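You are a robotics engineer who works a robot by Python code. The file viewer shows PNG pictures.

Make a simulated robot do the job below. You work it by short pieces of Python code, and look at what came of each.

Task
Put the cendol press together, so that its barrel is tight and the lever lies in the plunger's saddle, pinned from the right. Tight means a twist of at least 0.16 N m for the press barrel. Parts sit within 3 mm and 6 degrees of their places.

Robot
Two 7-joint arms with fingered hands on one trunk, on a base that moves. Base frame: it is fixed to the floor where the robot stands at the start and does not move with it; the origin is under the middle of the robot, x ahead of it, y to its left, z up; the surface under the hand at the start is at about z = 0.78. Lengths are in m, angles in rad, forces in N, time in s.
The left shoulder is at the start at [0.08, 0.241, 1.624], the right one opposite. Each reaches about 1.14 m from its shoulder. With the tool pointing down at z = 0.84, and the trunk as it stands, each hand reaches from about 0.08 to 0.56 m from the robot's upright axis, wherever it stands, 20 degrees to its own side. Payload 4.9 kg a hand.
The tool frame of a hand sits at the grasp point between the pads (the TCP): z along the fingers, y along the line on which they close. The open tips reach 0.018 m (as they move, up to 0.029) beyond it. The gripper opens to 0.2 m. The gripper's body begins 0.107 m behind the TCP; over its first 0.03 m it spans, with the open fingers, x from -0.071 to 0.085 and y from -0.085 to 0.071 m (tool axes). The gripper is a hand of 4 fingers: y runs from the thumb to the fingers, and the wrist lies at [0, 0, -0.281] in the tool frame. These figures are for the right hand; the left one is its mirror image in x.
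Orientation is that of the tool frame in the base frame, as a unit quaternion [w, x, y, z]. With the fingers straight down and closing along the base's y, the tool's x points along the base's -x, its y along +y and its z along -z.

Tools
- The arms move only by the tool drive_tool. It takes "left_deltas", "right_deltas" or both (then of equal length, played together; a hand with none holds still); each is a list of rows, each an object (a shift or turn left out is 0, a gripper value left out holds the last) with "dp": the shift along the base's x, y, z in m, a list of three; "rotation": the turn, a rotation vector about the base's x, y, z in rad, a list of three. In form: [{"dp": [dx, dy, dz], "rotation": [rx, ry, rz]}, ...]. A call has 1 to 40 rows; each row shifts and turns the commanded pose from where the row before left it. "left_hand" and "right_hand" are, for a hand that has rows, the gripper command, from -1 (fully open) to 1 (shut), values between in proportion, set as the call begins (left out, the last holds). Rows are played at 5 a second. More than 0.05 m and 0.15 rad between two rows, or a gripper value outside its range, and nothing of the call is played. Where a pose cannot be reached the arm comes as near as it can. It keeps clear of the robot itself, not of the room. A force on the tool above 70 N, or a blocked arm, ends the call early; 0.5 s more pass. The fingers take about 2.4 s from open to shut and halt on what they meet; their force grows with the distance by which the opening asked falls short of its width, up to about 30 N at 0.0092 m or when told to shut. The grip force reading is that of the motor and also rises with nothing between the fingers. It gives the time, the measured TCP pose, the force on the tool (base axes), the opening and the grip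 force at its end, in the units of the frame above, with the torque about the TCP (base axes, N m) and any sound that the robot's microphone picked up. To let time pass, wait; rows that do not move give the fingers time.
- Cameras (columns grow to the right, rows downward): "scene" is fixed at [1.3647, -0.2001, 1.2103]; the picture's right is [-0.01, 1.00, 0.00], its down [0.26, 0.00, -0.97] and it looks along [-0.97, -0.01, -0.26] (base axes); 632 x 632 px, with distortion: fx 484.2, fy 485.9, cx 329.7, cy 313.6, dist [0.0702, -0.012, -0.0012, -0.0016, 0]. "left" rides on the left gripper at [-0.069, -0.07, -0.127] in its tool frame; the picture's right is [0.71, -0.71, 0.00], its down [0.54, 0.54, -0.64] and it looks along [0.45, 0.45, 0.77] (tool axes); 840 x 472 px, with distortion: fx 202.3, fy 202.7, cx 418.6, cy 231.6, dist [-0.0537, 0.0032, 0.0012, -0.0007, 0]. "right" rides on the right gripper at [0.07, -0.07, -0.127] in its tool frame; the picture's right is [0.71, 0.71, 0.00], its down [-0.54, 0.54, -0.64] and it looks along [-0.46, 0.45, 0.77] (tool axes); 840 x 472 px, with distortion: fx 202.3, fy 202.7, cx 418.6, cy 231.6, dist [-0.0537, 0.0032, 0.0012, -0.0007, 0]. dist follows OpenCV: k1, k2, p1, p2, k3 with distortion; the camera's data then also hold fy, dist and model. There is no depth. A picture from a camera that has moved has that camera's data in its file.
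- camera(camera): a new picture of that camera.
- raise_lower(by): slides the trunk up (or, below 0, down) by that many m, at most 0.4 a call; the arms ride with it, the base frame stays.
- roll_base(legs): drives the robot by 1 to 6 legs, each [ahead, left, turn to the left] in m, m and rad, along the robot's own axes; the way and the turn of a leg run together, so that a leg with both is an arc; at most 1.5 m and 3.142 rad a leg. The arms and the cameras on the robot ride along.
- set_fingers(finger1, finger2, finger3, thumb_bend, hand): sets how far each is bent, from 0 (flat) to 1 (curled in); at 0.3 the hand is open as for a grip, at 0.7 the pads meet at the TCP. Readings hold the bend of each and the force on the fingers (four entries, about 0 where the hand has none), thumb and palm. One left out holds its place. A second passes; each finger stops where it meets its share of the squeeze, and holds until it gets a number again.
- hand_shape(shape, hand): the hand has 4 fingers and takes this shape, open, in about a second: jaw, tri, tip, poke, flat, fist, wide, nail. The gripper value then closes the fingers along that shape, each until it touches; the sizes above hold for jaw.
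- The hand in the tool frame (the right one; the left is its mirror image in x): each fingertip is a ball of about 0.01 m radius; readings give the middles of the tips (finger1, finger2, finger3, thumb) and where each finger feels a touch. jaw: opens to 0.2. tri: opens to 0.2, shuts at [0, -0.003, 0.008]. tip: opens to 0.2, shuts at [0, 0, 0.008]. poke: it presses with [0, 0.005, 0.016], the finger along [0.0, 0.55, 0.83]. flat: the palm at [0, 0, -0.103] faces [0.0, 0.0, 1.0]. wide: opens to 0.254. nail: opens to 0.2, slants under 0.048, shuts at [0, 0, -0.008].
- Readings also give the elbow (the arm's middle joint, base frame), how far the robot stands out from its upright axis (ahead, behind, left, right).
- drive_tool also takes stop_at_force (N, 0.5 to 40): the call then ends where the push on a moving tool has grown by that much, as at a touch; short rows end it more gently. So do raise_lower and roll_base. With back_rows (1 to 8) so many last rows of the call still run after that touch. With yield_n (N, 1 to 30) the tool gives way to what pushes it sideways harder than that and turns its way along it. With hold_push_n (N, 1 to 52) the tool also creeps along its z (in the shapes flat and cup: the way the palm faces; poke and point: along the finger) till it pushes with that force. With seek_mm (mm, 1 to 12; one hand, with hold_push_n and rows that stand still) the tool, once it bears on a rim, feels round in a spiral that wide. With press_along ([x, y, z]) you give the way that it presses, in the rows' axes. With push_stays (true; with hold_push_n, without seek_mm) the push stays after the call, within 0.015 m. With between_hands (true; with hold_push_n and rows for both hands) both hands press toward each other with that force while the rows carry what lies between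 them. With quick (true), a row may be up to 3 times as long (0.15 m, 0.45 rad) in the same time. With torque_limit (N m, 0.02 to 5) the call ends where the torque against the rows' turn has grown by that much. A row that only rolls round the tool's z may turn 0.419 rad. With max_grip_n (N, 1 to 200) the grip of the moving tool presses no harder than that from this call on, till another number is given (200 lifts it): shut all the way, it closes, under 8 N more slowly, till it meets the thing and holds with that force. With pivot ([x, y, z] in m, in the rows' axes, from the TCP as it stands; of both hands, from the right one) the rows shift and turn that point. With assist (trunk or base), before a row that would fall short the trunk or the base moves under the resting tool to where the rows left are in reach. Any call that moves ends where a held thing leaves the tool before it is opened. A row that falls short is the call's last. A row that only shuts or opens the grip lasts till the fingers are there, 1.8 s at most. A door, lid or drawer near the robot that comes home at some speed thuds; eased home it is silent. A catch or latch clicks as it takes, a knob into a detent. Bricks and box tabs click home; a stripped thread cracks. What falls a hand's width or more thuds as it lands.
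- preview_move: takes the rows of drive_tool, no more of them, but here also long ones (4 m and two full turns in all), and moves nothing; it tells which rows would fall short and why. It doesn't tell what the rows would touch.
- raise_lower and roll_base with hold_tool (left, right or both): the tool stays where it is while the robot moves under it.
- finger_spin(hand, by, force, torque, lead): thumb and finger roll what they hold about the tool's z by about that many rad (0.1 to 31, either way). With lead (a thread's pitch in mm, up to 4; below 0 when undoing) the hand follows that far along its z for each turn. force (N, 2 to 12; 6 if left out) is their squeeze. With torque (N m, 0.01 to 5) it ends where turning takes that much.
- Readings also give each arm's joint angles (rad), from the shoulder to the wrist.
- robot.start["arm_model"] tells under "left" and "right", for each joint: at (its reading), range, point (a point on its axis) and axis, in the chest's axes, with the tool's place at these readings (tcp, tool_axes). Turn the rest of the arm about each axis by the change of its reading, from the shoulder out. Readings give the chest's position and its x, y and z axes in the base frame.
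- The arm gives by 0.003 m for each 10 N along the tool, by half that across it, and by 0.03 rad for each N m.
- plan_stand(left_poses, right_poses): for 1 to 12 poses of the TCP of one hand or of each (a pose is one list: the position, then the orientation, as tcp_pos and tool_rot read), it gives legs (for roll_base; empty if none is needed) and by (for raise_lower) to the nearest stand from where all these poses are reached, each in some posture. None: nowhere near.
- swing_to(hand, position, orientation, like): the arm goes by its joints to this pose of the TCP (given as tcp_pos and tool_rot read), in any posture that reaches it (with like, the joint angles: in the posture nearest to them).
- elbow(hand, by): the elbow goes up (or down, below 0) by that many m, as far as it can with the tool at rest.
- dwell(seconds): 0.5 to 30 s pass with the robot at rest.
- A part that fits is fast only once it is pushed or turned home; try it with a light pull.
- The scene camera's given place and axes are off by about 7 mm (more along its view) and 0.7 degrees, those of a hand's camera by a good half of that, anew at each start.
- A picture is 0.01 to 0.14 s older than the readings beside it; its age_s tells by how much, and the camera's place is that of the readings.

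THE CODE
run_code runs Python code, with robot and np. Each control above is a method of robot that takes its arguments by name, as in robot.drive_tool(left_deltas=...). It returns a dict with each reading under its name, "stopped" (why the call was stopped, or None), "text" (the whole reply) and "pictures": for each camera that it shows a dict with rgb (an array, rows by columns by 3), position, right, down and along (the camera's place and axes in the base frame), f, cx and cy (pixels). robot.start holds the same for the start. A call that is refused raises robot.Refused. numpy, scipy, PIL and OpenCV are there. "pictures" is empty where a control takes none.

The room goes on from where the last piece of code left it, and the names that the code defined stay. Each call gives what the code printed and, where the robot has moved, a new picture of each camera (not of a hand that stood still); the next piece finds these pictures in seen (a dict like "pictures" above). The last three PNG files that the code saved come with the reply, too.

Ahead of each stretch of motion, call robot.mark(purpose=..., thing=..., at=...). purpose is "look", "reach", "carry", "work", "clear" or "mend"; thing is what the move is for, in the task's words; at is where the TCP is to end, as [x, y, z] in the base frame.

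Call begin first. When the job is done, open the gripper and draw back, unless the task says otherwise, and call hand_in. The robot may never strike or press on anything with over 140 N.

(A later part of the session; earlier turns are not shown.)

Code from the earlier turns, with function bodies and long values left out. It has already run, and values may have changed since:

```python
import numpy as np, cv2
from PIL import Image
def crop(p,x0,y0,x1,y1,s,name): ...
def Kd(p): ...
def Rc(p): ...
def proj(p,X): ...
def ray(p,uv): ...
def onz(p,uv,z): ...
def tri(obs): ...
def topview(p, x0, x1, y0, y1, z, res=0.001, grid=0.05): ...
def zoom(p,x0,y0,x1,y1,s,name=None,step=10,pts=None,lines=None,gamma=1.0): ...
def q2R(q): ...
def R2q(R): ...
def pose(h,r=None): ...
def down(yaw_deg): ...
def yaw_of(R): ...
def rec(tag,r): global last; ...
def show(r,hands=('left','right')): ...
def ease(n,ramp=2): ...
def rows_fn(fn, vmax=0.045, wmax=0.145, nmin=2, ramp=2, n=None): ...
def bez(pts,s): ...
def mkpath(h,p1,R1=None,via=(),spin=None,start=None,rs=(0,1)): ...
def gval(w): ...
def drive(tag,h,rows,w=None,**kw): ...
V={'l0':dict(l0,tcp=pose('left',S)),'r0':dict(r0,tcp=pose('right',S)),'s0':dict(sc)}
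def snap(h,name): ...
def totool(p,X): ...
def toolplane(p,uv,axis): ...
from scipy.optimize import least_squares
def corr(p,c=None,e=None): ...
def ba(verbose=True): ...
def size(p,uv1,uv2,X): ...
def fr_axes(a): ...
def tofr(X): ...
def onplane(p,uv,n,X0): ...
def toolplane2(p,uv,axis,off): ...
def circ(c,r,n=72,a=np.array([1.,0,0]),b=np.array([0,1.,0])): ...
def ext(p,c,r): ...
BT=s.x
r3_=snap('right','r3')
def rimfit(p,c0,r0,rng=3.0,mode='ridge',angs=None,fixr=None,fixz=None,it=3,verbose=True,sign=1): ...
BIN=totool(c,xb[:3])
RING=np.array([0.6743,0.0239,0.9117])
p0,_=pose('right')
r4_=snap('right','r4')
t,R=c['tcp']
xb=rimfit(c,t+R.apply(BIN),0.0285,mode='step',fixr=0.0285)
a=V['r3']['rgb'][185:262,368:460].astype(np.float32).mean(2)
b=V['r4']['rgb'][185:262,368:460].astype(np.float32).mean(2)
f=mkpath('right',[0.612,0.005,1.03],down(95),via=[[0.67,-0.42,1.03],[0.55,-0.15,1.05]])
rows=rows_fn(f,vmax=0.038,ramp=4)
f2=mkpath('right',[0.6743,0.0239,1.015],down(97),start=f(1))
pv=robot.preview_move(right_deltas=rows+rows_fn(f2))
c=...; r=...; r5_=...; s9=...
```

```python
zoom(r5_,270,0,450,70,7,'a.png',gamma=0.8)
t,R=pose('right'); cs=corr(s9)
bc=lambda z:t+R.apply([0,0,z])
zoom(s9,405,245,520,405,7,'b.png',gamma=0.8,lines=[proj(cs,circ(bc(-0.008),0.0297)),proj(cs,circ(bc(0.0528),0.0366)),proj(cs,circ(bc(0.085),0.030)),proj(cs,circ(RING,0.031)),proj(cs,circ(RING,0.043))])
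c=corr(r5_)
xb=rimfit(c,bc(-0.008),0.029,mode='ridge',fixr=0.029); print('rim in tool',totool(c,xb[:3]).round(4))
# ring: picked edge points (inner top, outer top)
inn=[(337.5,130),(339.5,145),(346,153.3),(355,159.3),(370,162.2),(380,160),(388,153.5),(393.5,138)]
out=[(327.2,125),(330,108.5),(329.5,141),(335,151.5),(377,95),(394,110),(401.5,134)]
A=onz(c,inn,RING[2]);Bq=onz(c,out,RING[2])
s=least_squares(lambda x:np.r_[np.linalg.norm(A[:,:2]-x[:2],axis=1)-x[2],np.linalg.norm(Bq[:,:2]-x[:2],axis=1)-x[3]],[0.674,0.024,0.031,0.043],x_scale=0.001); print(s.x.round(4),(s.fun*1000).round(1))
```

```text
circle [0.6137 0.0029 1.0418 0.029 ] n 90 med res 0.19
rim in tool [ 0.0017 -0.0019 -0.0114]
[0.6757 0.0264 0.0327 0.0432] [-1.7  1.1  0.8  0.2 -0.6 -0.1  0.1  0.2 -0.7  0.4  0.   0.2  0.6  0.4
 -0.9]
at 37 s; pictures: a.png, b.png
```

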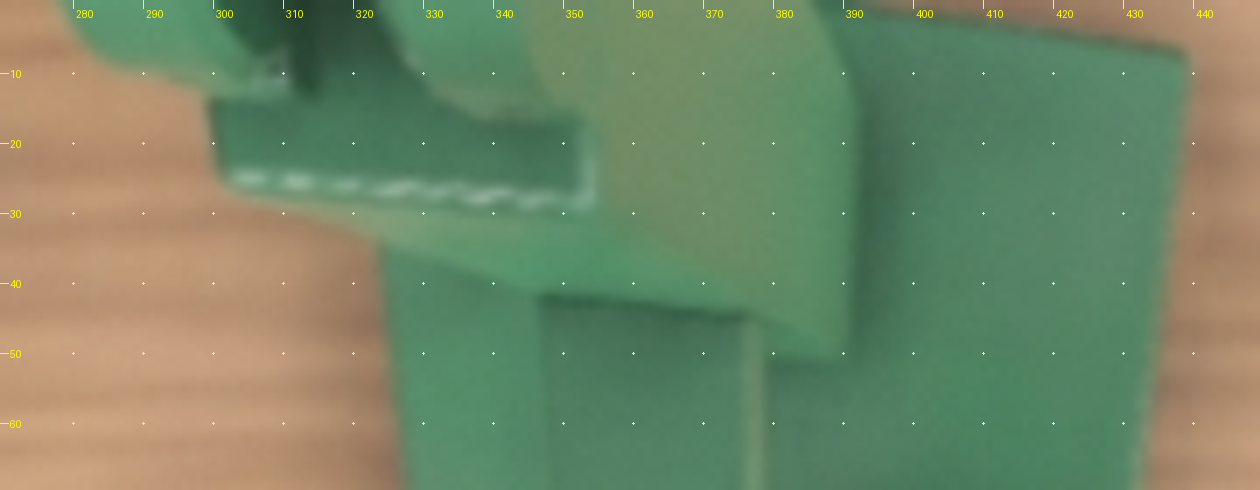

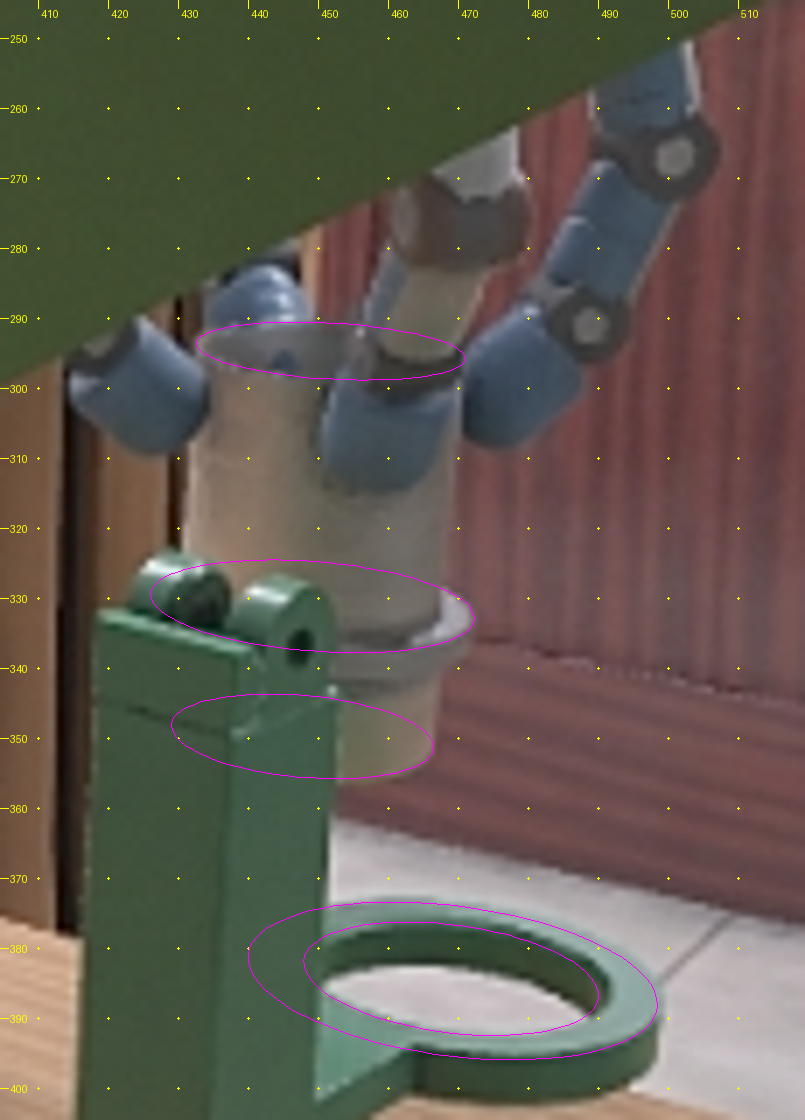

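```python
RING=np.array([0.6752,0.0256,0.9117])
f=mkpath('right',[RING[0],RING[1],1.007],down(100),via=[[0.668,0.024,1.028]])
r=drive('R6','right',rows_fn(f,vmax=0.018)); show(r,('right',))
r6_=snap('right','r6'); s10=snap('scene','s10'); c=corr(r6_); cs=corr(s10); t,R=pose('right')
zoom(r6_,340,0,490,200,6,'a.png',gamma=0.8,lines=[proj(c,circ(RING,0.0325)),proj(c,circ(RING,0.043)),proj(c,circ(bc(0.085),0.030))])
zoom(s10,405,255,530,405,7,'b.png',gamma=0.8,lines=[proj(cs,circ(bc(0.085),0.030)),proj(cs,circ(RING,0.0325))])
```

```text
t 38.9 stopped: None
right p [0.6767 0.0255 1.0083] yaw 99.8 z [ 0.002 -0.004 -1.   ] F [-0.5, 0.5, -1.1] M [-0.02, 0.0, 0.01] w 0.0537 gf 12.7
   q [-0.052, 0.517, -0.578, 1.323, 0.274, -1.759, -2.693] elbow [0.3289, -0.2046, 1.2542] ff [10.6, 11.3, 11.3, 0.0, 12.6, 0.0]
   tips [[0.0364, -0.0003, 0.0072], [-0.0007, 0.0372, 0.009], [-0.0371, -0.0005, 0.0076], [0.0004, -0.0353, 0.0084]]
right joints allow a turn about the tool's z of: [6.109, -0.349]
at 39 s; pictures: scene, right, a.png, b.png
```

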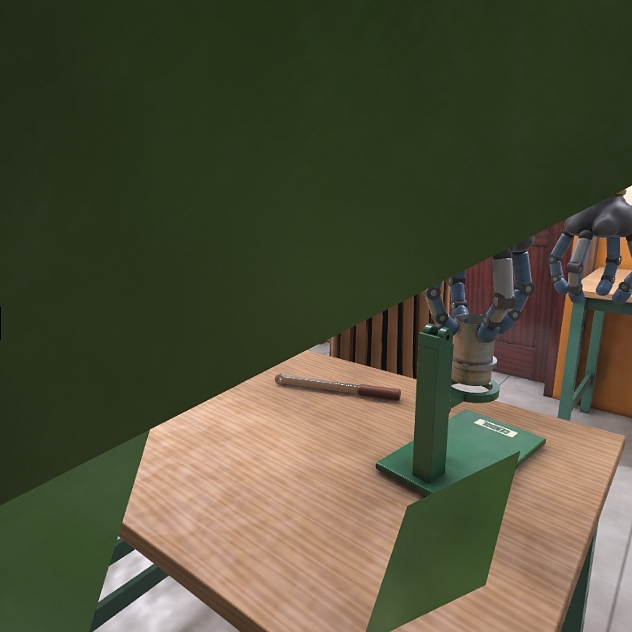

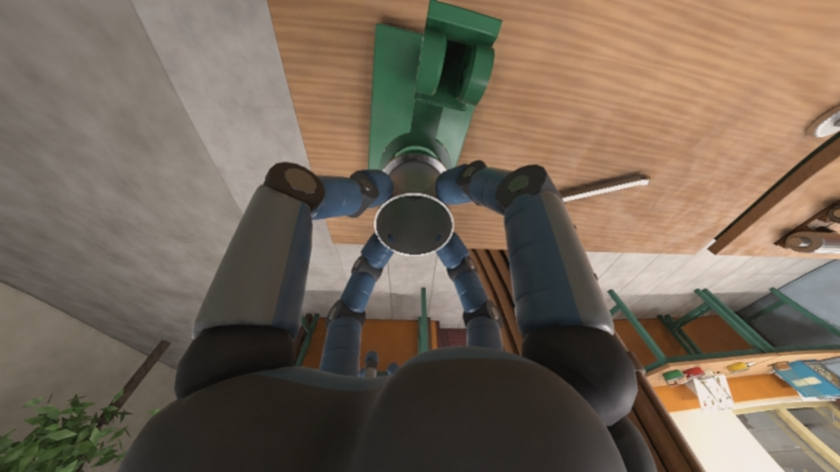

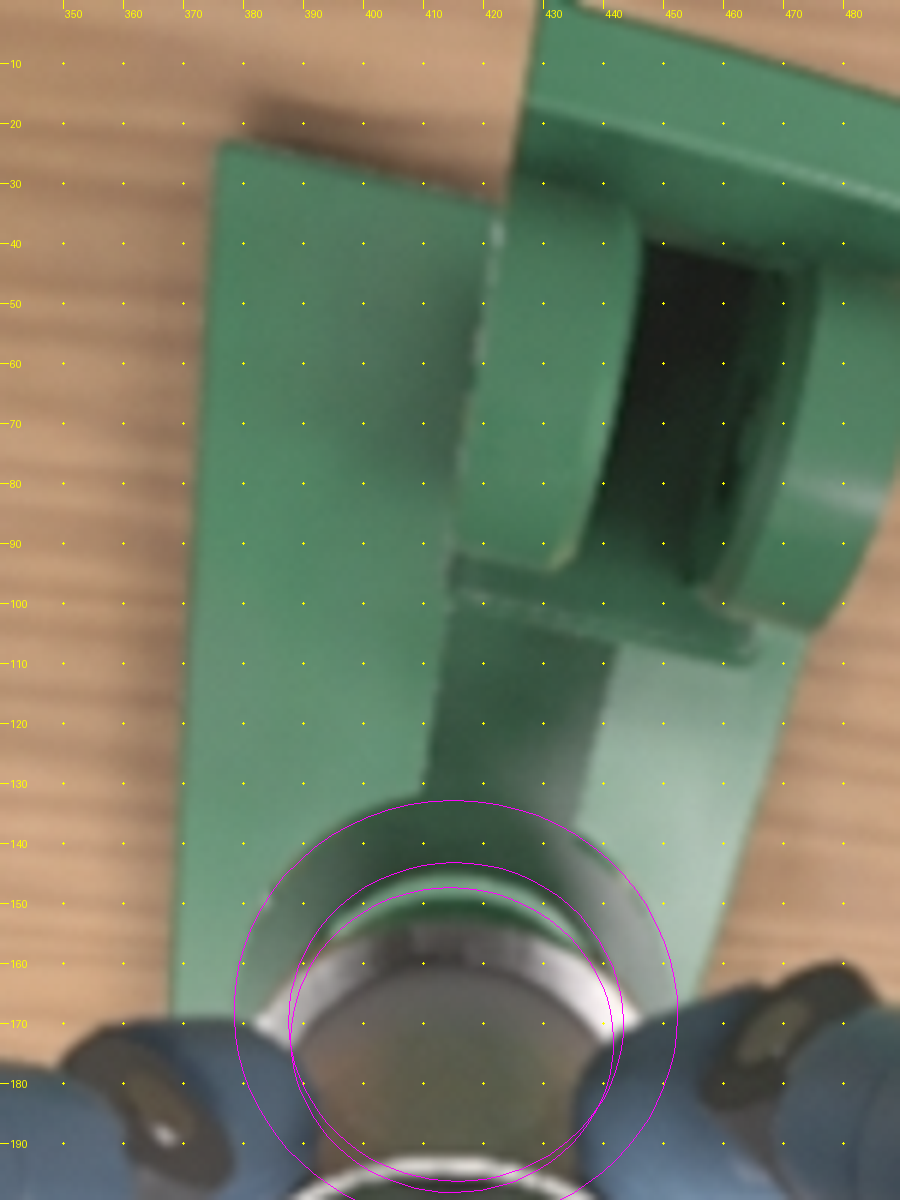

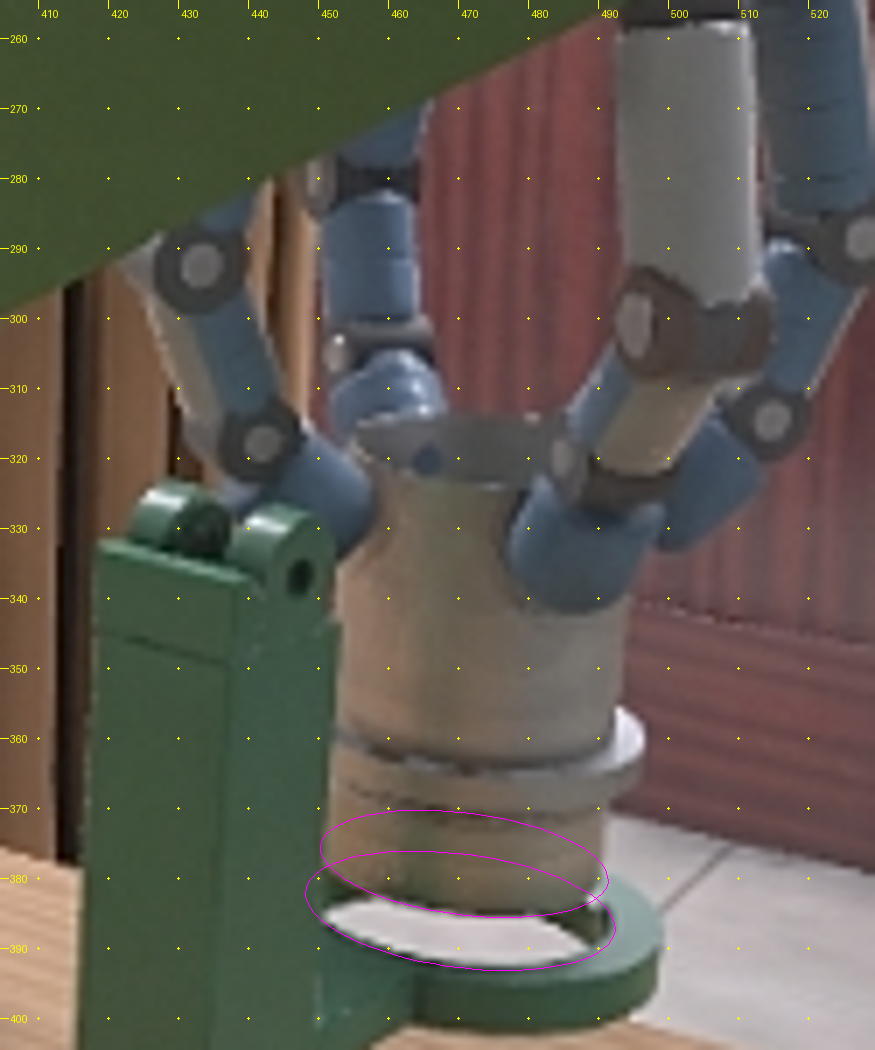

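```python
robot.mark(purpose='carry',thing='press barrel',at=[0.6753,0.0256,0.98])
rows=[{'dp':[-0.0007,0.0002,-0.003],'rotation':[0.002,0.001,0]}]*2+[{'dp':[0,0,-0.003]}]*11
r=drive('R7','right',rows,stop_at_force=3.5); show(r,('right',)); print(r.get('right_touch'))
r7_=snap('right','r7'); s11=snap('scene','s11'); cs=corr(s11); t,R=pose('right')
zoom(s11,405,270,535,415,7,'b.png',gamma=0.8,lines=[proj(cs,circ(bc(0.0528),0.0366))])
```

```text
t 41.8 stopped: stopped in row 12 (right hand): the force on the tool changed by as much as was asked; the commanded pose now lies on the row's line, as far along as the tool got
right p [0.6735 0.0269 0.9766] yaw 100.2 z [ 0.001  0.004 -1.   ] F [-1.6, 0.3, 0.3] M [-0.03, -0.02, 0.01] w 0.0537 gf 13.0
   q [-0.054, 0.504, -0.583, 1.267, 0.274, -1.688, -2.709] elbow [0.3268, -0.2055, 1.2514] ff [10.7, 12.0, 11.7, 0.0, 12.5, 0.0]
   tips [[0.0364, -0.0003, 0.0072], [-0.0007, 0.0372, 0.009], [-0.0371, -0.0005, 0.0076], [0.0004, -0.0353, 0.0084]]
right joints allow a turn about the tool's z of: [6.109, -0.349]
stopped in row 12 (right hand): the force on the tool changed by as much as was asked; the commanded pose now lies on the row's line, as far along as the tool got
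[[0.0289, -0.0014, 0.0067], [0.0015, 0.031, 0.0082], [-0.0305, 0.0013, 0.0084], [-0.0006, -0.0288, 0.0084]]
at 42 s; pictures: scene, right, b.png
```

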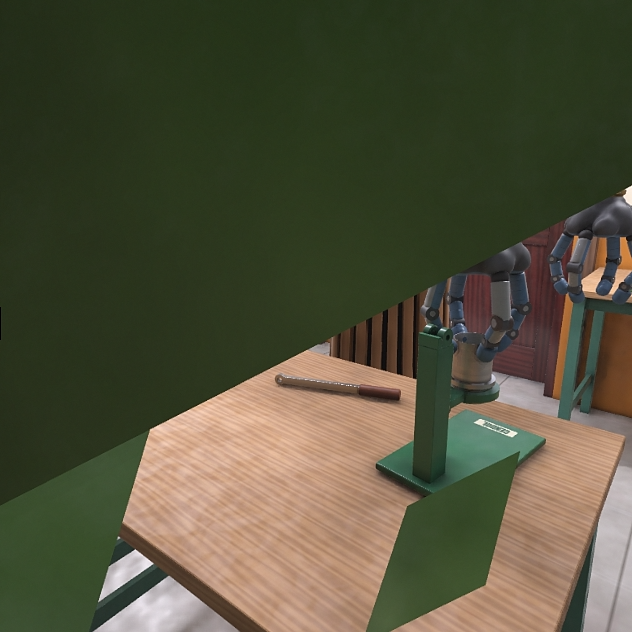

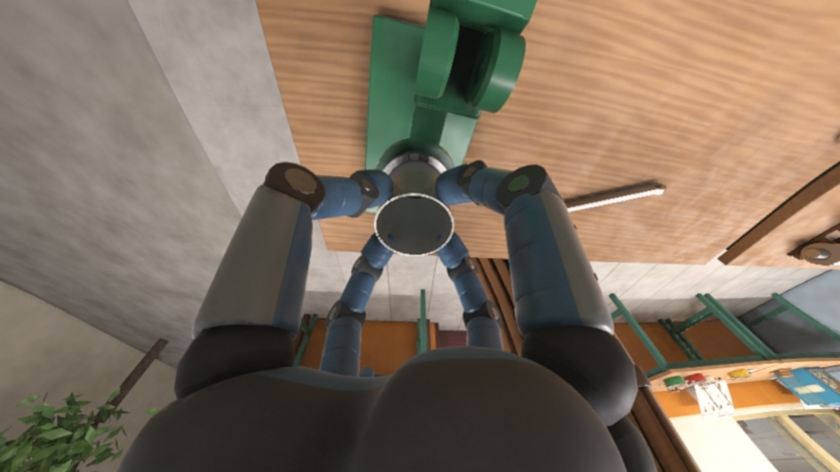

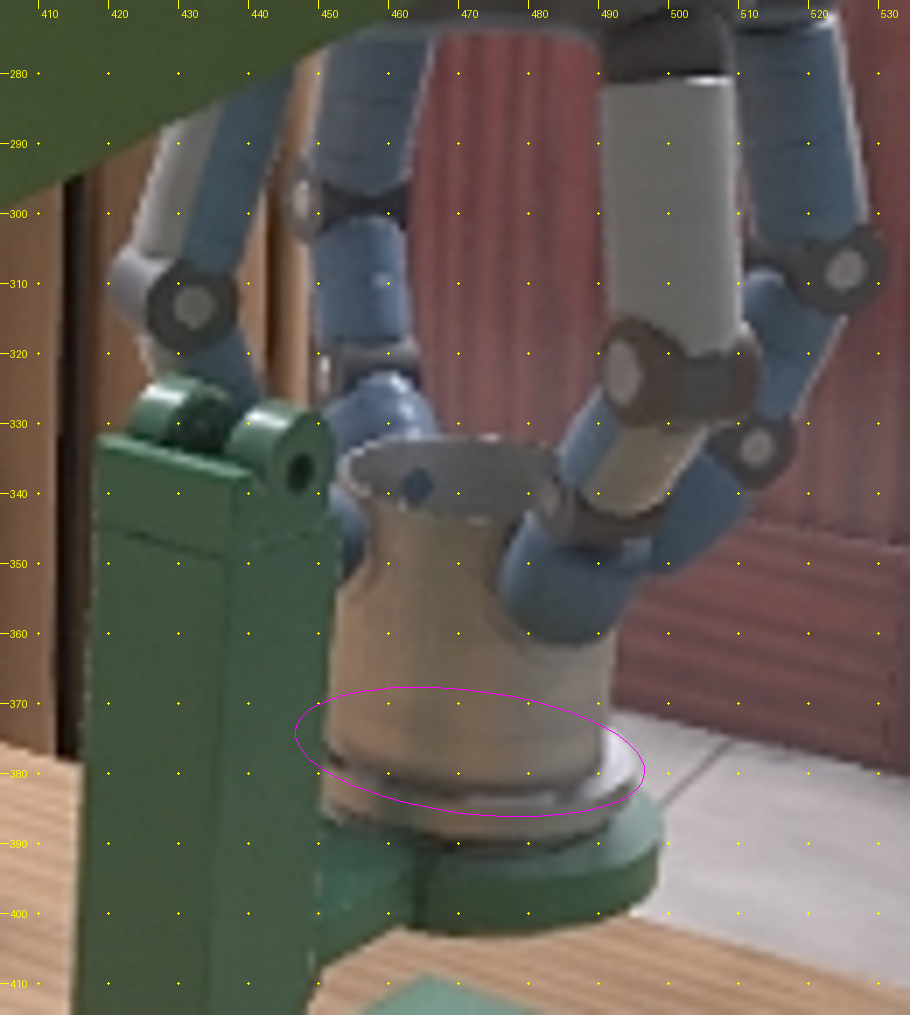

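```python
p0,R0=pose('right')
robot.mark(purpose='work',thing='press barrel',at=[0.6735,0.0269,0.972])
def turn_rows(total,step,ramp=2):
    n=int(np.ceil(abs(total)/step))+ramp; ss=np.diff(ease(n,ramp))*total
    return [{'rotation':[0,0,-float(a)]} for a in ss]
rows=turn_rows(5.5,0.2)
r=drive('R8','right',rows,hold_push_n=3,torque_limit=0.12,max_grip_n=4.5); show(r,('right',)); print(r.get('right_touch'))
r8_=snap('right','r8'); s12=snap('scene','s12'); cs=corr(s12); t,R=pose('right')
zoom(s12,405,270,535,415,7,'b.png',gamma=0.8)
```

```text
t 48.3 stopped: None
right p [0.6743 0.0266 0.9755] yaw 144.8 z [-0.004 -0.001 -1.   ] F [-0.6, 3.3, 2.2] M [0.04, 0.01, 0.0] w 0.055 gf 4.7
   q [-0.689, 0.483, 0.419, 1.255, -0.19, -1.702, 2.473] elbow [0.2762, -0.1013, 1.2468] ff [3.4, 3.2, 4.3, 0.1, 5.7, 0.0]
   tips [[0.0368, -0.001, 0.0081], [-0.0007, 0.0372, 0.009], [-0.0378, -0.001, 0.0077], [0.0004, -0.037, 0.0077]]
right joints allow a turn about the tool's z of: [1.047, -6.109]
[[0.0293, -0.0007, 0.0071], [0.0001, 0.0306, 0.0081], [-0.0295, -0.0001, 0.008], [-0.0016, -0.0286, 0.0077]]
at 48 s; pictures: scene, right, b.png
```

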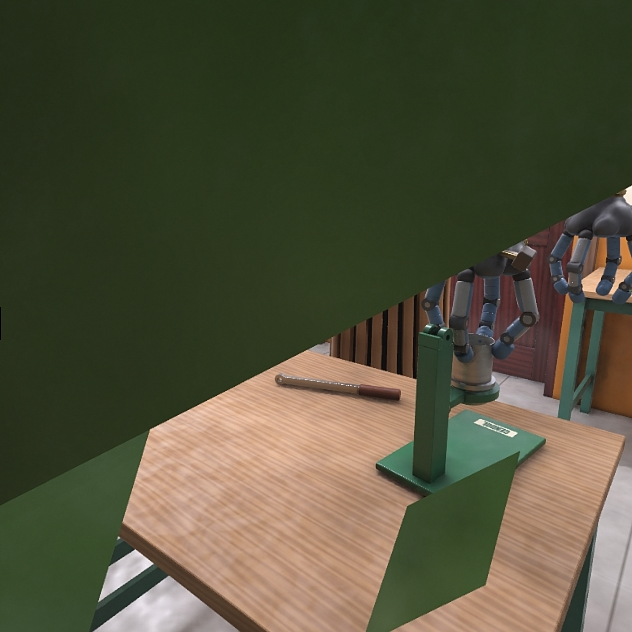

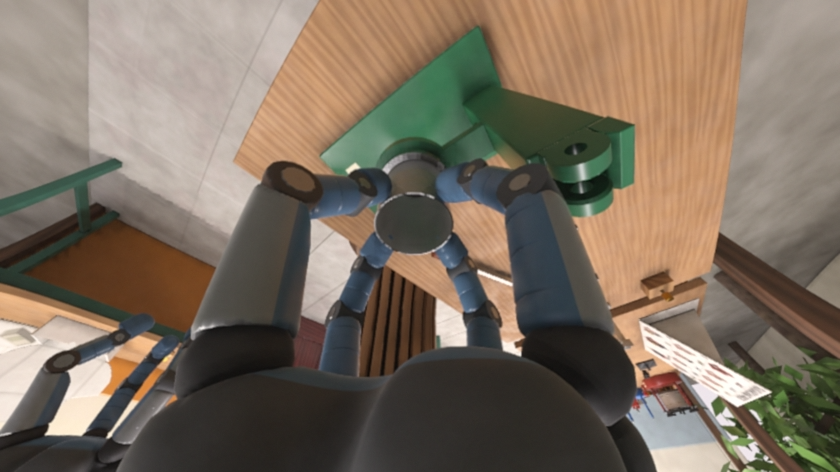

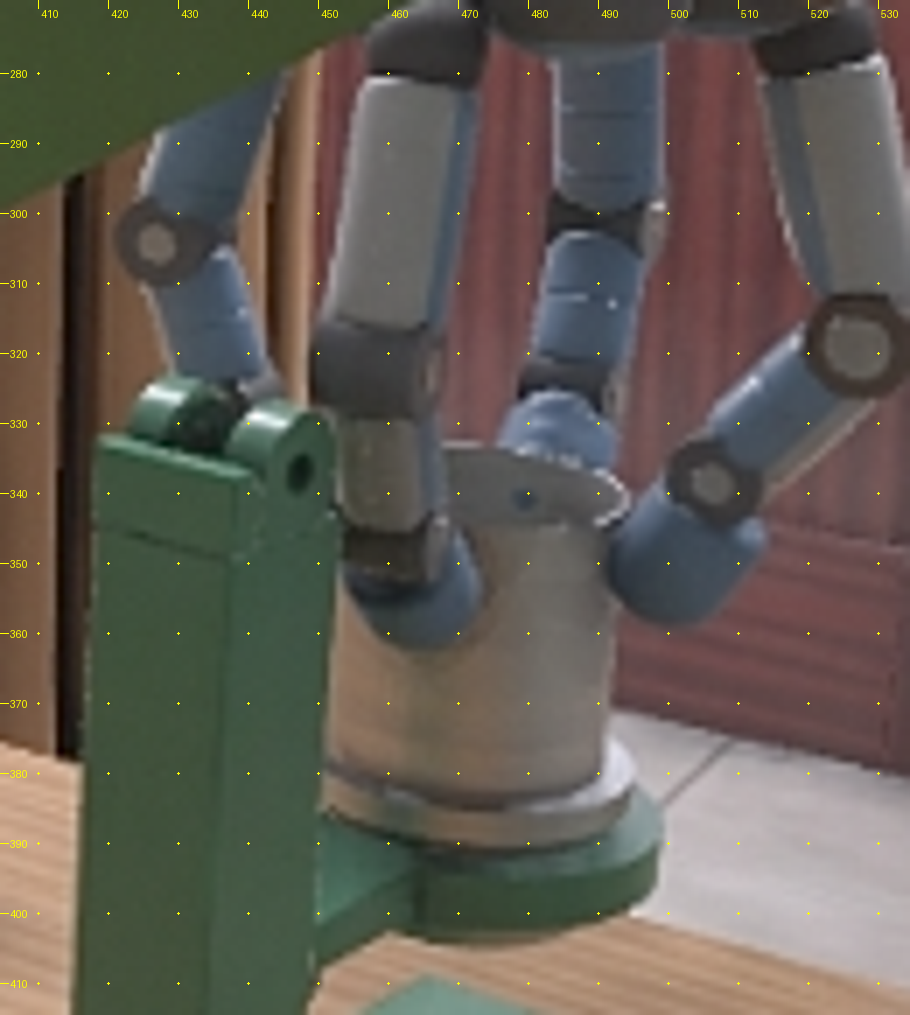

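```python
rows=turn_rows(0.85,0.14,ramp=1)
rows[0]['dp']=[0,0.0004,0]
r=drive('R9','right',rows,hold_push_n=3,torque_limit=0.12); show(r,('right',)); print(r.get('right_touch'))
r9_=snap('right','r9'); s13=snap('scene','s13')
ims=[zoom(V[k],440,365,510,412,9,gamma=0.8) for k in('s11','s12','s13')]
W=Image.new('RGB',(ims[0].width*2,ims[0].height*2))
for i,m in enumerate(ims): W.paste(m,((i%2)*m.width,(i//2)*m.height))
W.save('a.png')
```

```text
t 50.4 stopped: None
right p [0.6749 0.0262 0.9739] yaw 96.5 z [-0.003  0.008 -1.   ] F [0.9, 0.7, 0.9] M [-0.02, -0.04, 0.02] w 0.0558 gf 4.3
   q [-1.061, 0.689, 1.162, 1.26, -0.614, -1.574, 3.028] elbow [0.2595, -0.0006, 1.2913] ff [3.8, 3.4, 3.2, 0.0, 5.3, 0.1]
   tips [[0.0368, -0.001, 0.0081], [0.0004, 0.0374, 0.0079], [-0.0376, -0.0005, 0.0083], [0.0001, -0.0351, 0.008]]
right joints allow a turn about the tool's z of: [0.175, -6.283]
[[0.0287, -0.001, 0.0078], [0.0009, 0.0303, 0.0082], [-0.0303, 0.0, 0.0081], [0.0008, -0.0292, 0.0086]]
at 50 s; pictures: scene, right, a.png
```

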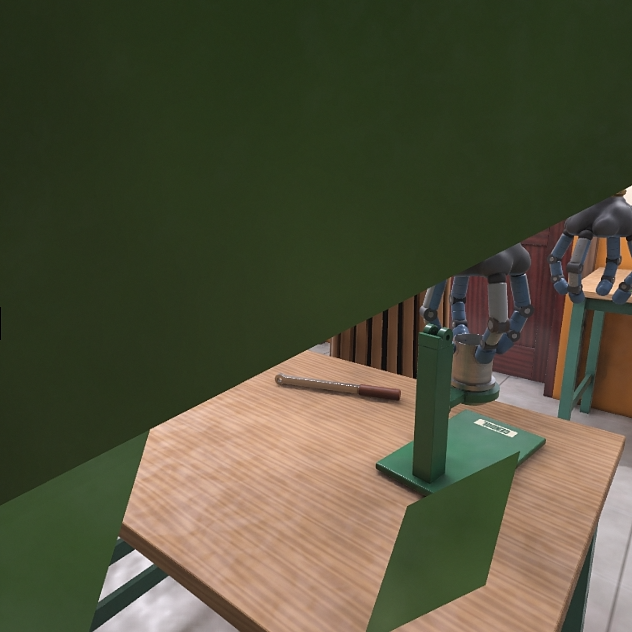

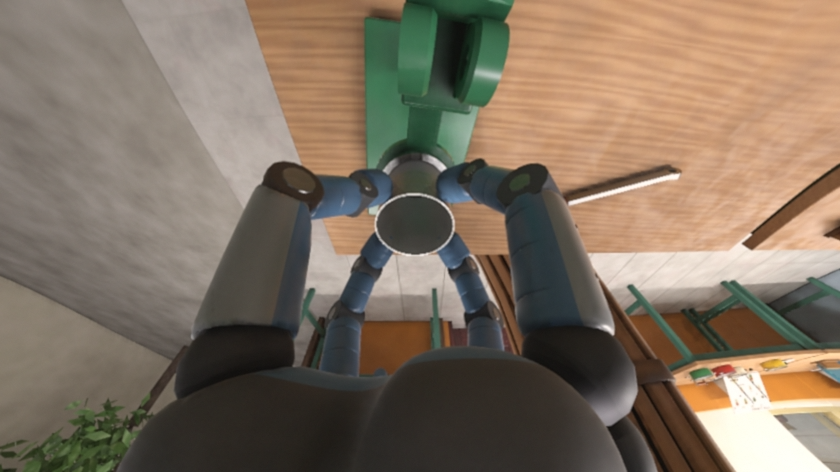

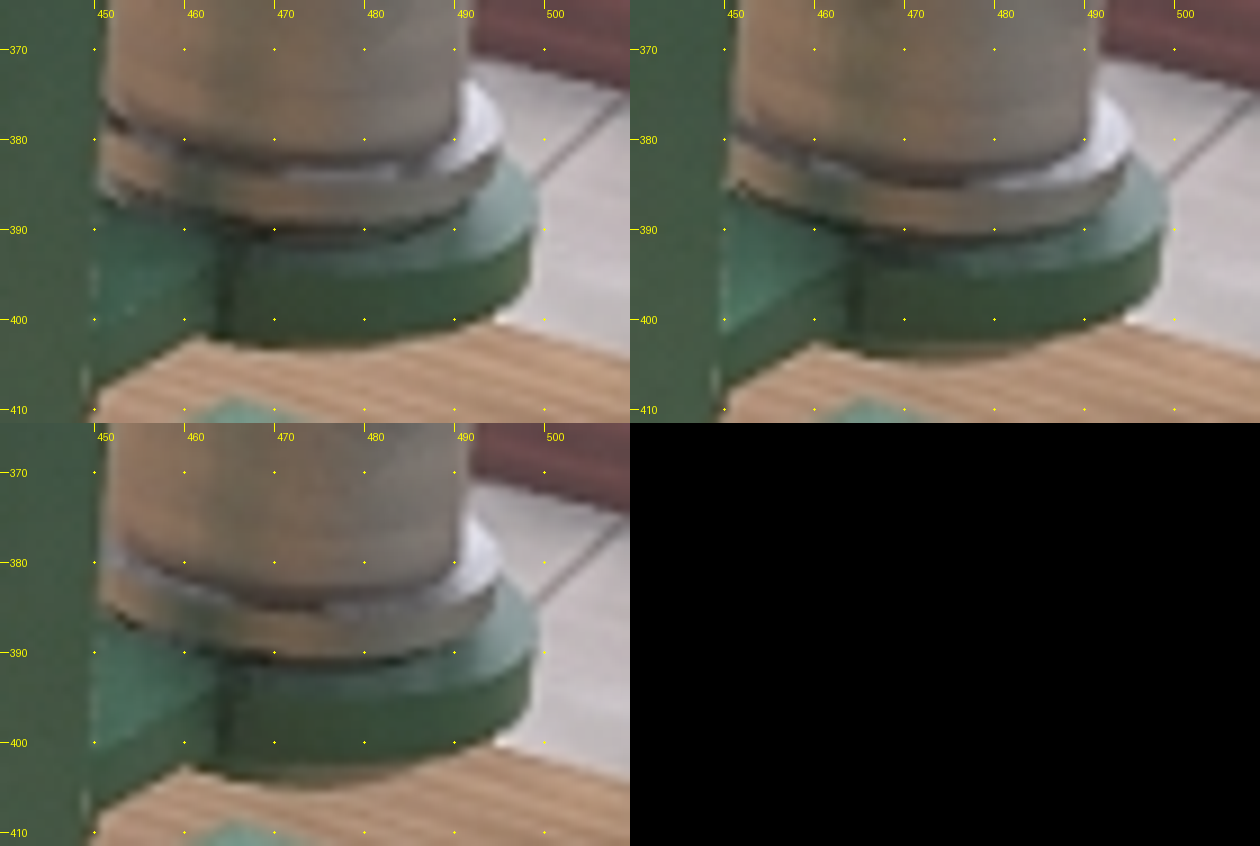

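```python
def rewind(total,zup,dz,dxy=(0,0)):
    mid=total-2*(0.06+0.14)
    n=int(np.ceil((mid-0.56)/0.41))
    rolls=[0.28]+[(mid-0.56)/n]*n+[0.28]
    rows=[{}]+[{'dp':[0,0,zup/2],'rotation':[0,0,a]} for a in(0.06,0.14)]+[{'rotation':[0,0,a]} for a in rolls]
    rows+=[{'dp':[dxy[0]/2,dxy[1]/2,(dz-zup)/2],'rotation':[0,0,a]} for a in(0.14,0.06)]
    return rows
robot.mark(purpose='work',thing='press barrel',at=[0.6745,0.0265,0.977])
rows=rewind(2*np.pi,0.022,0.003,(-0.0004,0.0003))
pv=robot.preview_move(right_deltas=rows); print(pv['text'])
if 'every row is in reach' in pv['text']:
    r=drive('R10','right',rows,w=0.070); show(r,('right',))
    r10_=snap('right','r10'); s14=snap('scene','s14')
    c=corr(r10_); t,R=c['tcp']
    xb=rimfit(c,[0.675,0.026,0.985],0.029,mode='ridge',fixr=0.029); print('rim in tool',totool(c,xb[:3]).round(4))
```

```text
every row is in reach
right fingertips at the last pose, as now bent (base frame): [[0.679, -0.009, 0.97], [0.636, 0.022, 0.97], [0.67, 0.065, 0.97], [0.71, 0.031, 0.97]]
t 55.8 stopped: None
right p [0.6737 0.0262 0.9784] yaw 96.3 z [ 0.003  0.006 -1.   ] F [-0.4, 0.8, 0.2] M [-0.01, -0.01, -0.01] w 0.0699 gf 0.0
   q [-0.34, 0.452, -0.126, 1.271, 0.059, -1.712, -2.791] elbow [0.2964, -0.161, 1.2407] ff [0.1, 0.1, 0.0, 0.0, 0.0, 0.0]
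   tips [[0.0449, 0.0005, 0.0076], [0.0022, 0.0443, 0.0074], [-0.0431, 0.0006, 0.0085], [0.0004, -0.0449, 0.0076]]
right joints allow a turn about the tool's z of: [6.283, -0.175]
circle [0.6768 0.024  0.9865 0.029 ] n 85 med res 0.11
rim in tool [ 0.0025 -0.0028 -0.0081]
at 56 s; pictures: scene, right
```

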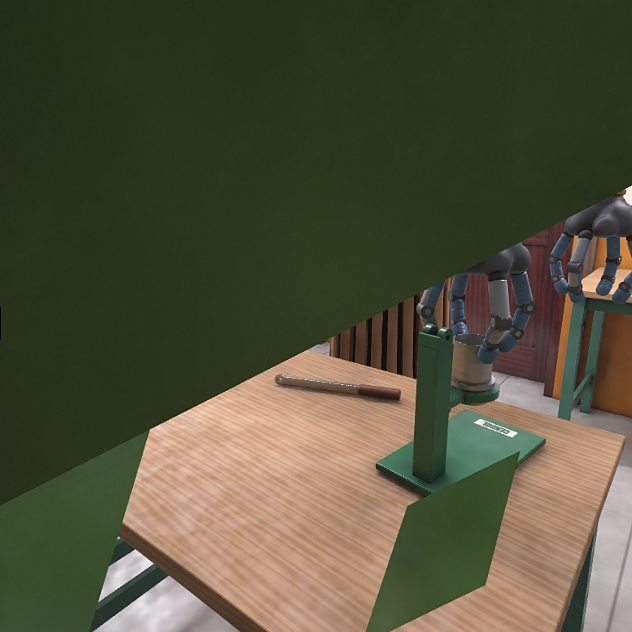

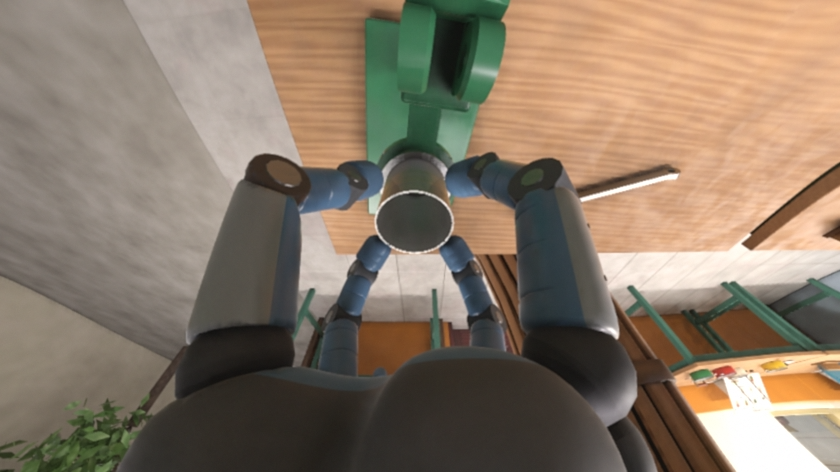

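```python
robot.mark(purpose='work',thing='press barrel',at=[0.6745,0.0265,0.974])
r=drive('R11','right',[{'dp':[0.0005,0,-0.0007]},{},{}],w=0.0,max_grip_n=4.5); show(r,('right',)); print(r.get('right_touch'))
if r['right_grasp_force']>3:
    r=drive('R12','right',turn_rows(6.2,0.2),hold_push_n=3,torque_limit=0.12); show(r,('right',)); print(r.get('right_touch'))
    r12_=snap('right','r12'); s15=snap('scene','s15')
    ims=[zoom(V[k],440,365,510,412,9,gamma=0.8) for k in('s13','s15')]
    W=Image.new('RGB',(ims[0].width*2,ims[0].height))
    for i,m in enumerate(ims): W.paste(m,(i*m.width,0))
    W.save('a.png')
```

```text
t 57.0 stopped: None
right p [0.6739 0.0274 0.9772] yaw 96.5 z [-0.     0.003 -1.   ] F [0.0, 0.5, 0.1] M [0.01, 0.02, 0.0] w 0.0556 gf 5.0
   q [-0.34, 0.454, -0.126, 1.265, 0.059, -1.71, -2.791] elbow [0.2987, -0.1568, 1.2398] ff [3.7, 3.5, 3.7, 0.0, 3.6, 0.0]
   tips [[0.0368, -0.0003, 0.008], [-0.0005, 0.0373, 0.0082], [-0.0365, -0.0002, 0.0073], [-0.0001, -0.0372, 0.0082]]
right joints allow a turn about the tool's z of: [6.283, -0.175]
[[0.0296, -0.0001, 0.0085], [0.0001, 0.0299, 0.0085], [-0.0284, 0.0, 0.0077], [-0.0007, -0.0289, 0.0085]]
t 64.0 stopped: None
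right p [0.6735 0.0281 0.9755] yaw 101.0 z [-0.002  0.004 -1.   ] F [-0.1, -0.1, 3.3] M [-0.04, 0.02, 0.07] w 0.0555 gf 4.2
   q [-0.986, 0.609, 0.969, 1.253, -0.485, -1.623, 3.033] elbow [0.2625, -0.0302, 1.27] ff [4.5, 3.9, 3.7, 0.0, 3.9, 0.1]
   tips [[0.0368, -0.0003, 0.008], [-0.0005, 0.0373, 0.0082], [-0.0365, -0.0002, 0.0073], [-0.0001, -0.0372, 0.0082]]
right joints allow a turn about the tool's z of: [0.175, -6.283]
[[0.0296, -0.0003, 0.0077], [0.0001, 0.0298, 0.0087], [-0.0285, 0.0006, 0.0082], [0.0004, -0.0288, 0.0082]]
at 64 s; pictures: scene, right, a.png
```

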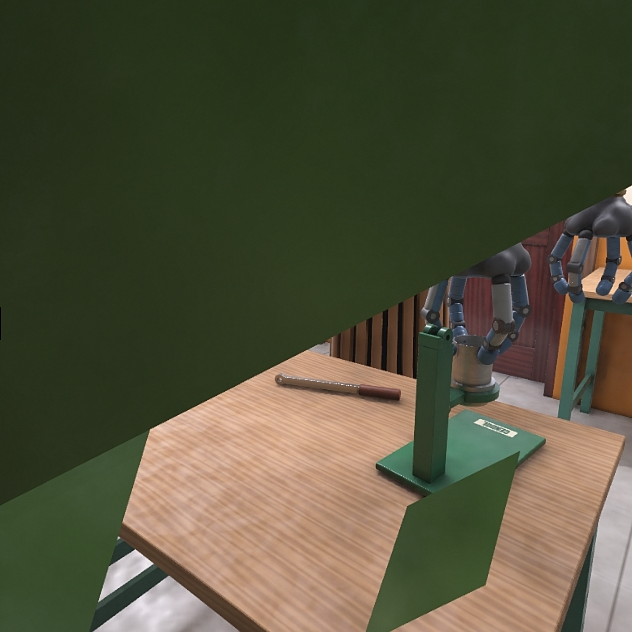

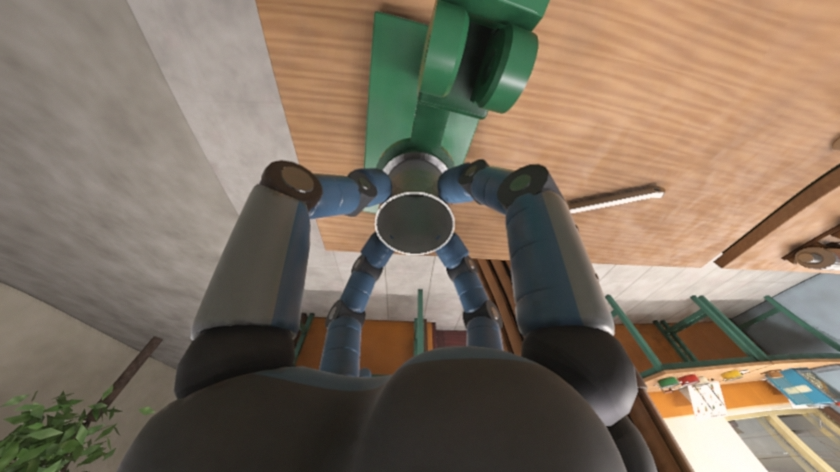

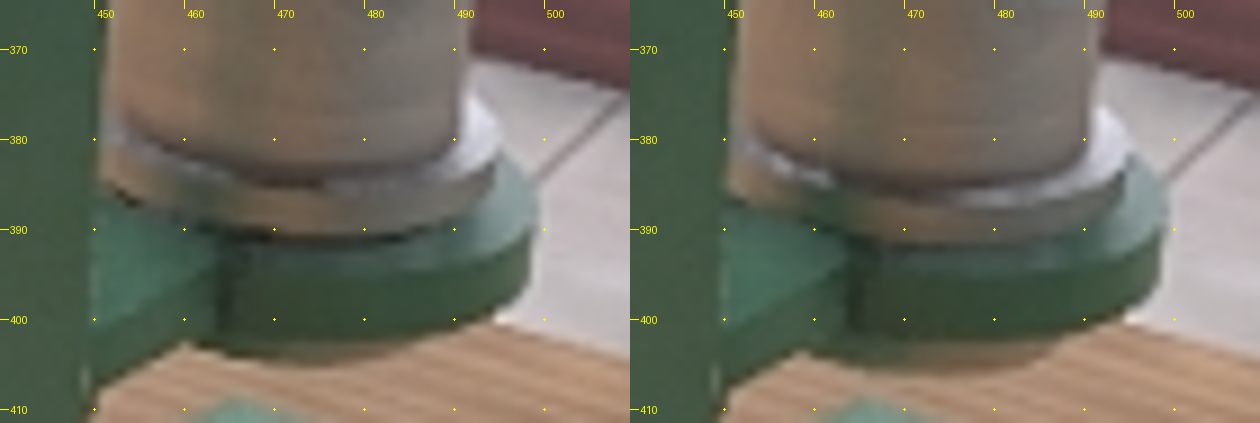

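```python
robot.mark(purpose='work',thing='press barrel',at=[0.674,0.027,0.975])
rows=rewind(2*np.pi-0.09,0.023,0.0,(0.0005,-0.0005))
r=drive('R13','right',rows,w=0.070); show(r,('right',))
r=drive('R14','right',[{},{},{}],w=0.0,max_grip_n=4.5); show(r,('right',)); print(r.get('right_touch'))
if r['right_grasp_force']>3:
    r=drive('R15','right',turn_rows(3.1,0.1,ramp=1),hold_push_n=3,torque_limit=0.15); show(r,('right',)); print(r.get('right_touch'))
    r15_=snap('right','r15'); s16=snap('scene','s16')
    ims=[zoom(V[k],440,365,510,412,9,gamma=0.8) for k in('s15','s16')]
    W=Image.new('RGB',(ims[0].width*2,ims[0].height))
    for i,m in enumerate(ims): W.paste(m,(i*m.width,0))
    W.save('a.png')
```

```text
t 69.4 stopped: None
right p [0.6738 0.0281 0.9753] yaw 95.7 z [-0.002  0.004 -1.   ] F [-0.7, -0.9, -0.6] M [0.04, -0.01, 0.01] w 0.0698 gf 0.0
   q [-0.251, 0.466, -0.269, 1.253, 0.122, -1.7, -2.735] elbow [0.3029, -0.1747, 1.2438] ff [0.0, 0.0, 0.1, 0.0, 0.0, 0.0]
   tips [[0.0435, 0.0004, 0.0076], [0.0003, 0.045, 0.0074], [-0.0433, 0.0, 0.0081], [0.0006, -0.0444, 0.0076]]
right joints allow a turn about the tool's z of: [6.283, -0.349]
t 71.0 stopped: None
right p [0.6735 0.0282 0.9752] yaw 95.8 z [-0.002  0.004 -1.   ] F [-1.1, -0.2, -0.2] M [-0.01, 0.0, 0.0] w 0.0548 gf 5.0
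   q [-0.25, 0.464, -0.269, 1.253, 0.124, -1.7, -2.735] elbow [0.3029, -0.1747, 1.2438] ff [4.9, 4.9, 4.0, 0.1, 3.2, 0.1]
   tips [[0.037, -0.0001, 0.0081], [0.0007, 0.0373, 0.0086], [-0.0372, -0.0008, 0.0079], [0.0002, -0.0372, 0.0066]]
right joints allow a turn about the tool's z of: [6.283, -0.349]
[[0.0308, 0.0003, 0.0076], [-0.0015, 0.0296, 0.0073], [-0.0288, -0.001, 0.0077], [-0.0006, -0.0291, 0.0082]]
t 77.8 stopped: None
right p [0.6741 0.0277 0.9724] yaw -81.7 z [-0.004 -0.002 -1.   ] F [-3.5, -0.6, 1.9] M [-0.02, -0.01, 0.02] w 0.0557 gf 4.3
   q [-0.579, 0.468, 0.243, 1.241, -0.112, -1.7, 0.204] elbow [0.2846, -0.1176, 1.2431] ff [4.6, 3.8, 4.7, 0.0, 5.0, 0.0]
   tips [[0.037, -0.0001, 0.0081], [-0.0005, 0.0369, 0.0081], [-0.0372, -0.0008, 0.0079], [0.0002, -0.0372, 0.0066]]
right joints allow a turn about the tool's z of: [3.316, -3.491]
[[0.0301, 0.0005, 0.0074], [-0.0002, 0.0283, 0.0081], [-0.0284, -0.0013, 0.0085], [0.0003, -0.0298, 0.0081]]
at 78 s; pictures: scene, right, a.png
```

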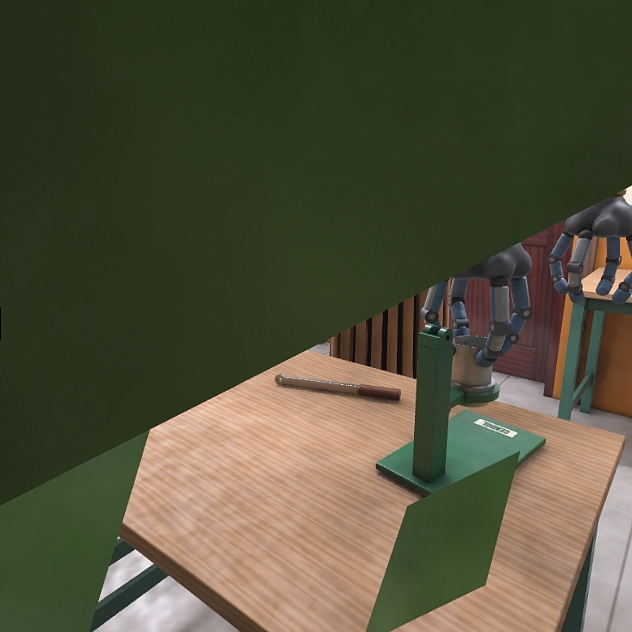

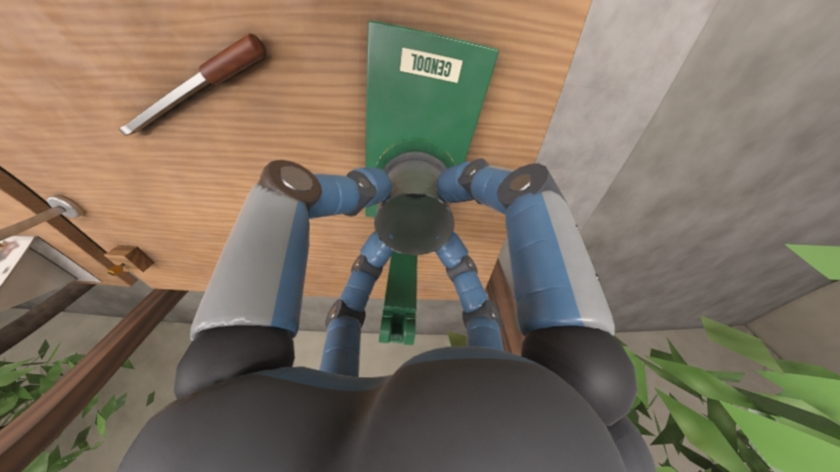

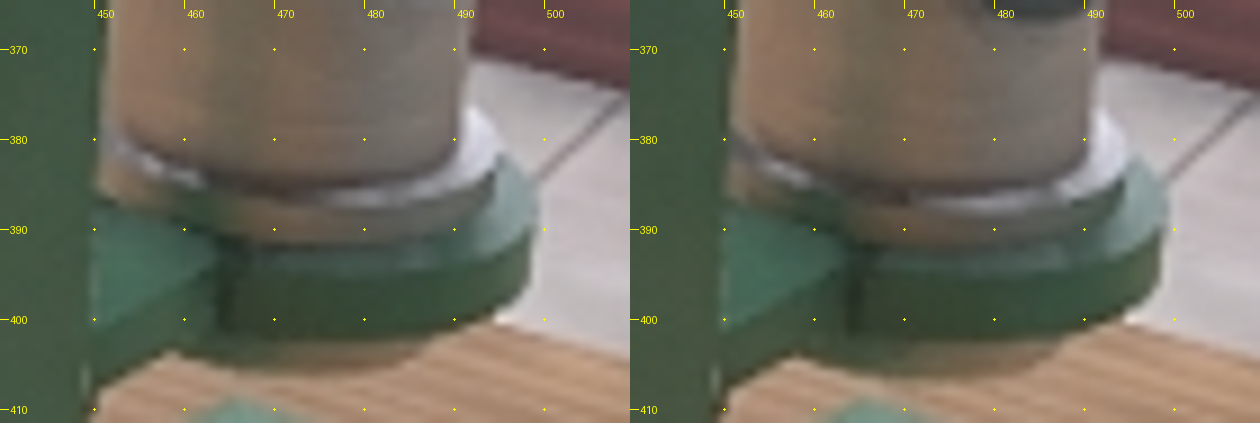

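```python
rows=turn_rows(3.05,0.1,ramp=1); rows[0]['dp']=[-0.0005,0,0]
r=drive('R16','right',rows,hold_push_n=3,torque_limit=0.15); show(r,('right',)); print(r.get('right_touch'))
r16_=snap('right','r16'); s17=snap('scene','s17')
ims=[zoom(V[k],440,365,510,412,9,gamma=0.8) for k in('s16','s17')]
W=Image.new('RGB',(ims[0].width*2,ims[0].height))
for i,m in enumerate(ims): W.paste(m,(i*m.width,0))
W.save('a.png')
```

```text
t 85.0 stopped: stopped in row 32 (right hand): the torque grew by the amount asked; the commanded pose is now the measured one
right p [0.6738 0.0282 0.9711] yaw 103.6 z [-0.003  0.005 -1.   ] F [-0.5, 0.5, 0.7] M [0.0, -0.02, 0.21] w 0.0565 gf 4.4
   q [-0.944, 0.581, 0.881, 1.244, -0.433, -1.634, 3.026] elbow [0.2618, -0.0425, 1.2665] ff [4.4, 4.3, 4.2, 0.1, 4.6, 0.0]
   tips [[0.0388, -0.0002, 0.0076], [0.0016, 0.0383, 0.0076], [-0.0371, 0.0002, 0.0082], [-0.0004, -0.0374, 0.007]]
right joints allow a turn about the tool's z of: [0.0, -6.283]
stopped in row 32 (right hand): the torque grew by the amount asked; the commanded pose is now the measured one
[[0.0299, -0.0001, 0.0076], [-0.0004, 0.0302, 0.0079], [-0.0292, 0.0002, 0.0081], [0.0019, -0.0293, 0.0065]]
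at 85 s; pictures: scene, right, a.png
```

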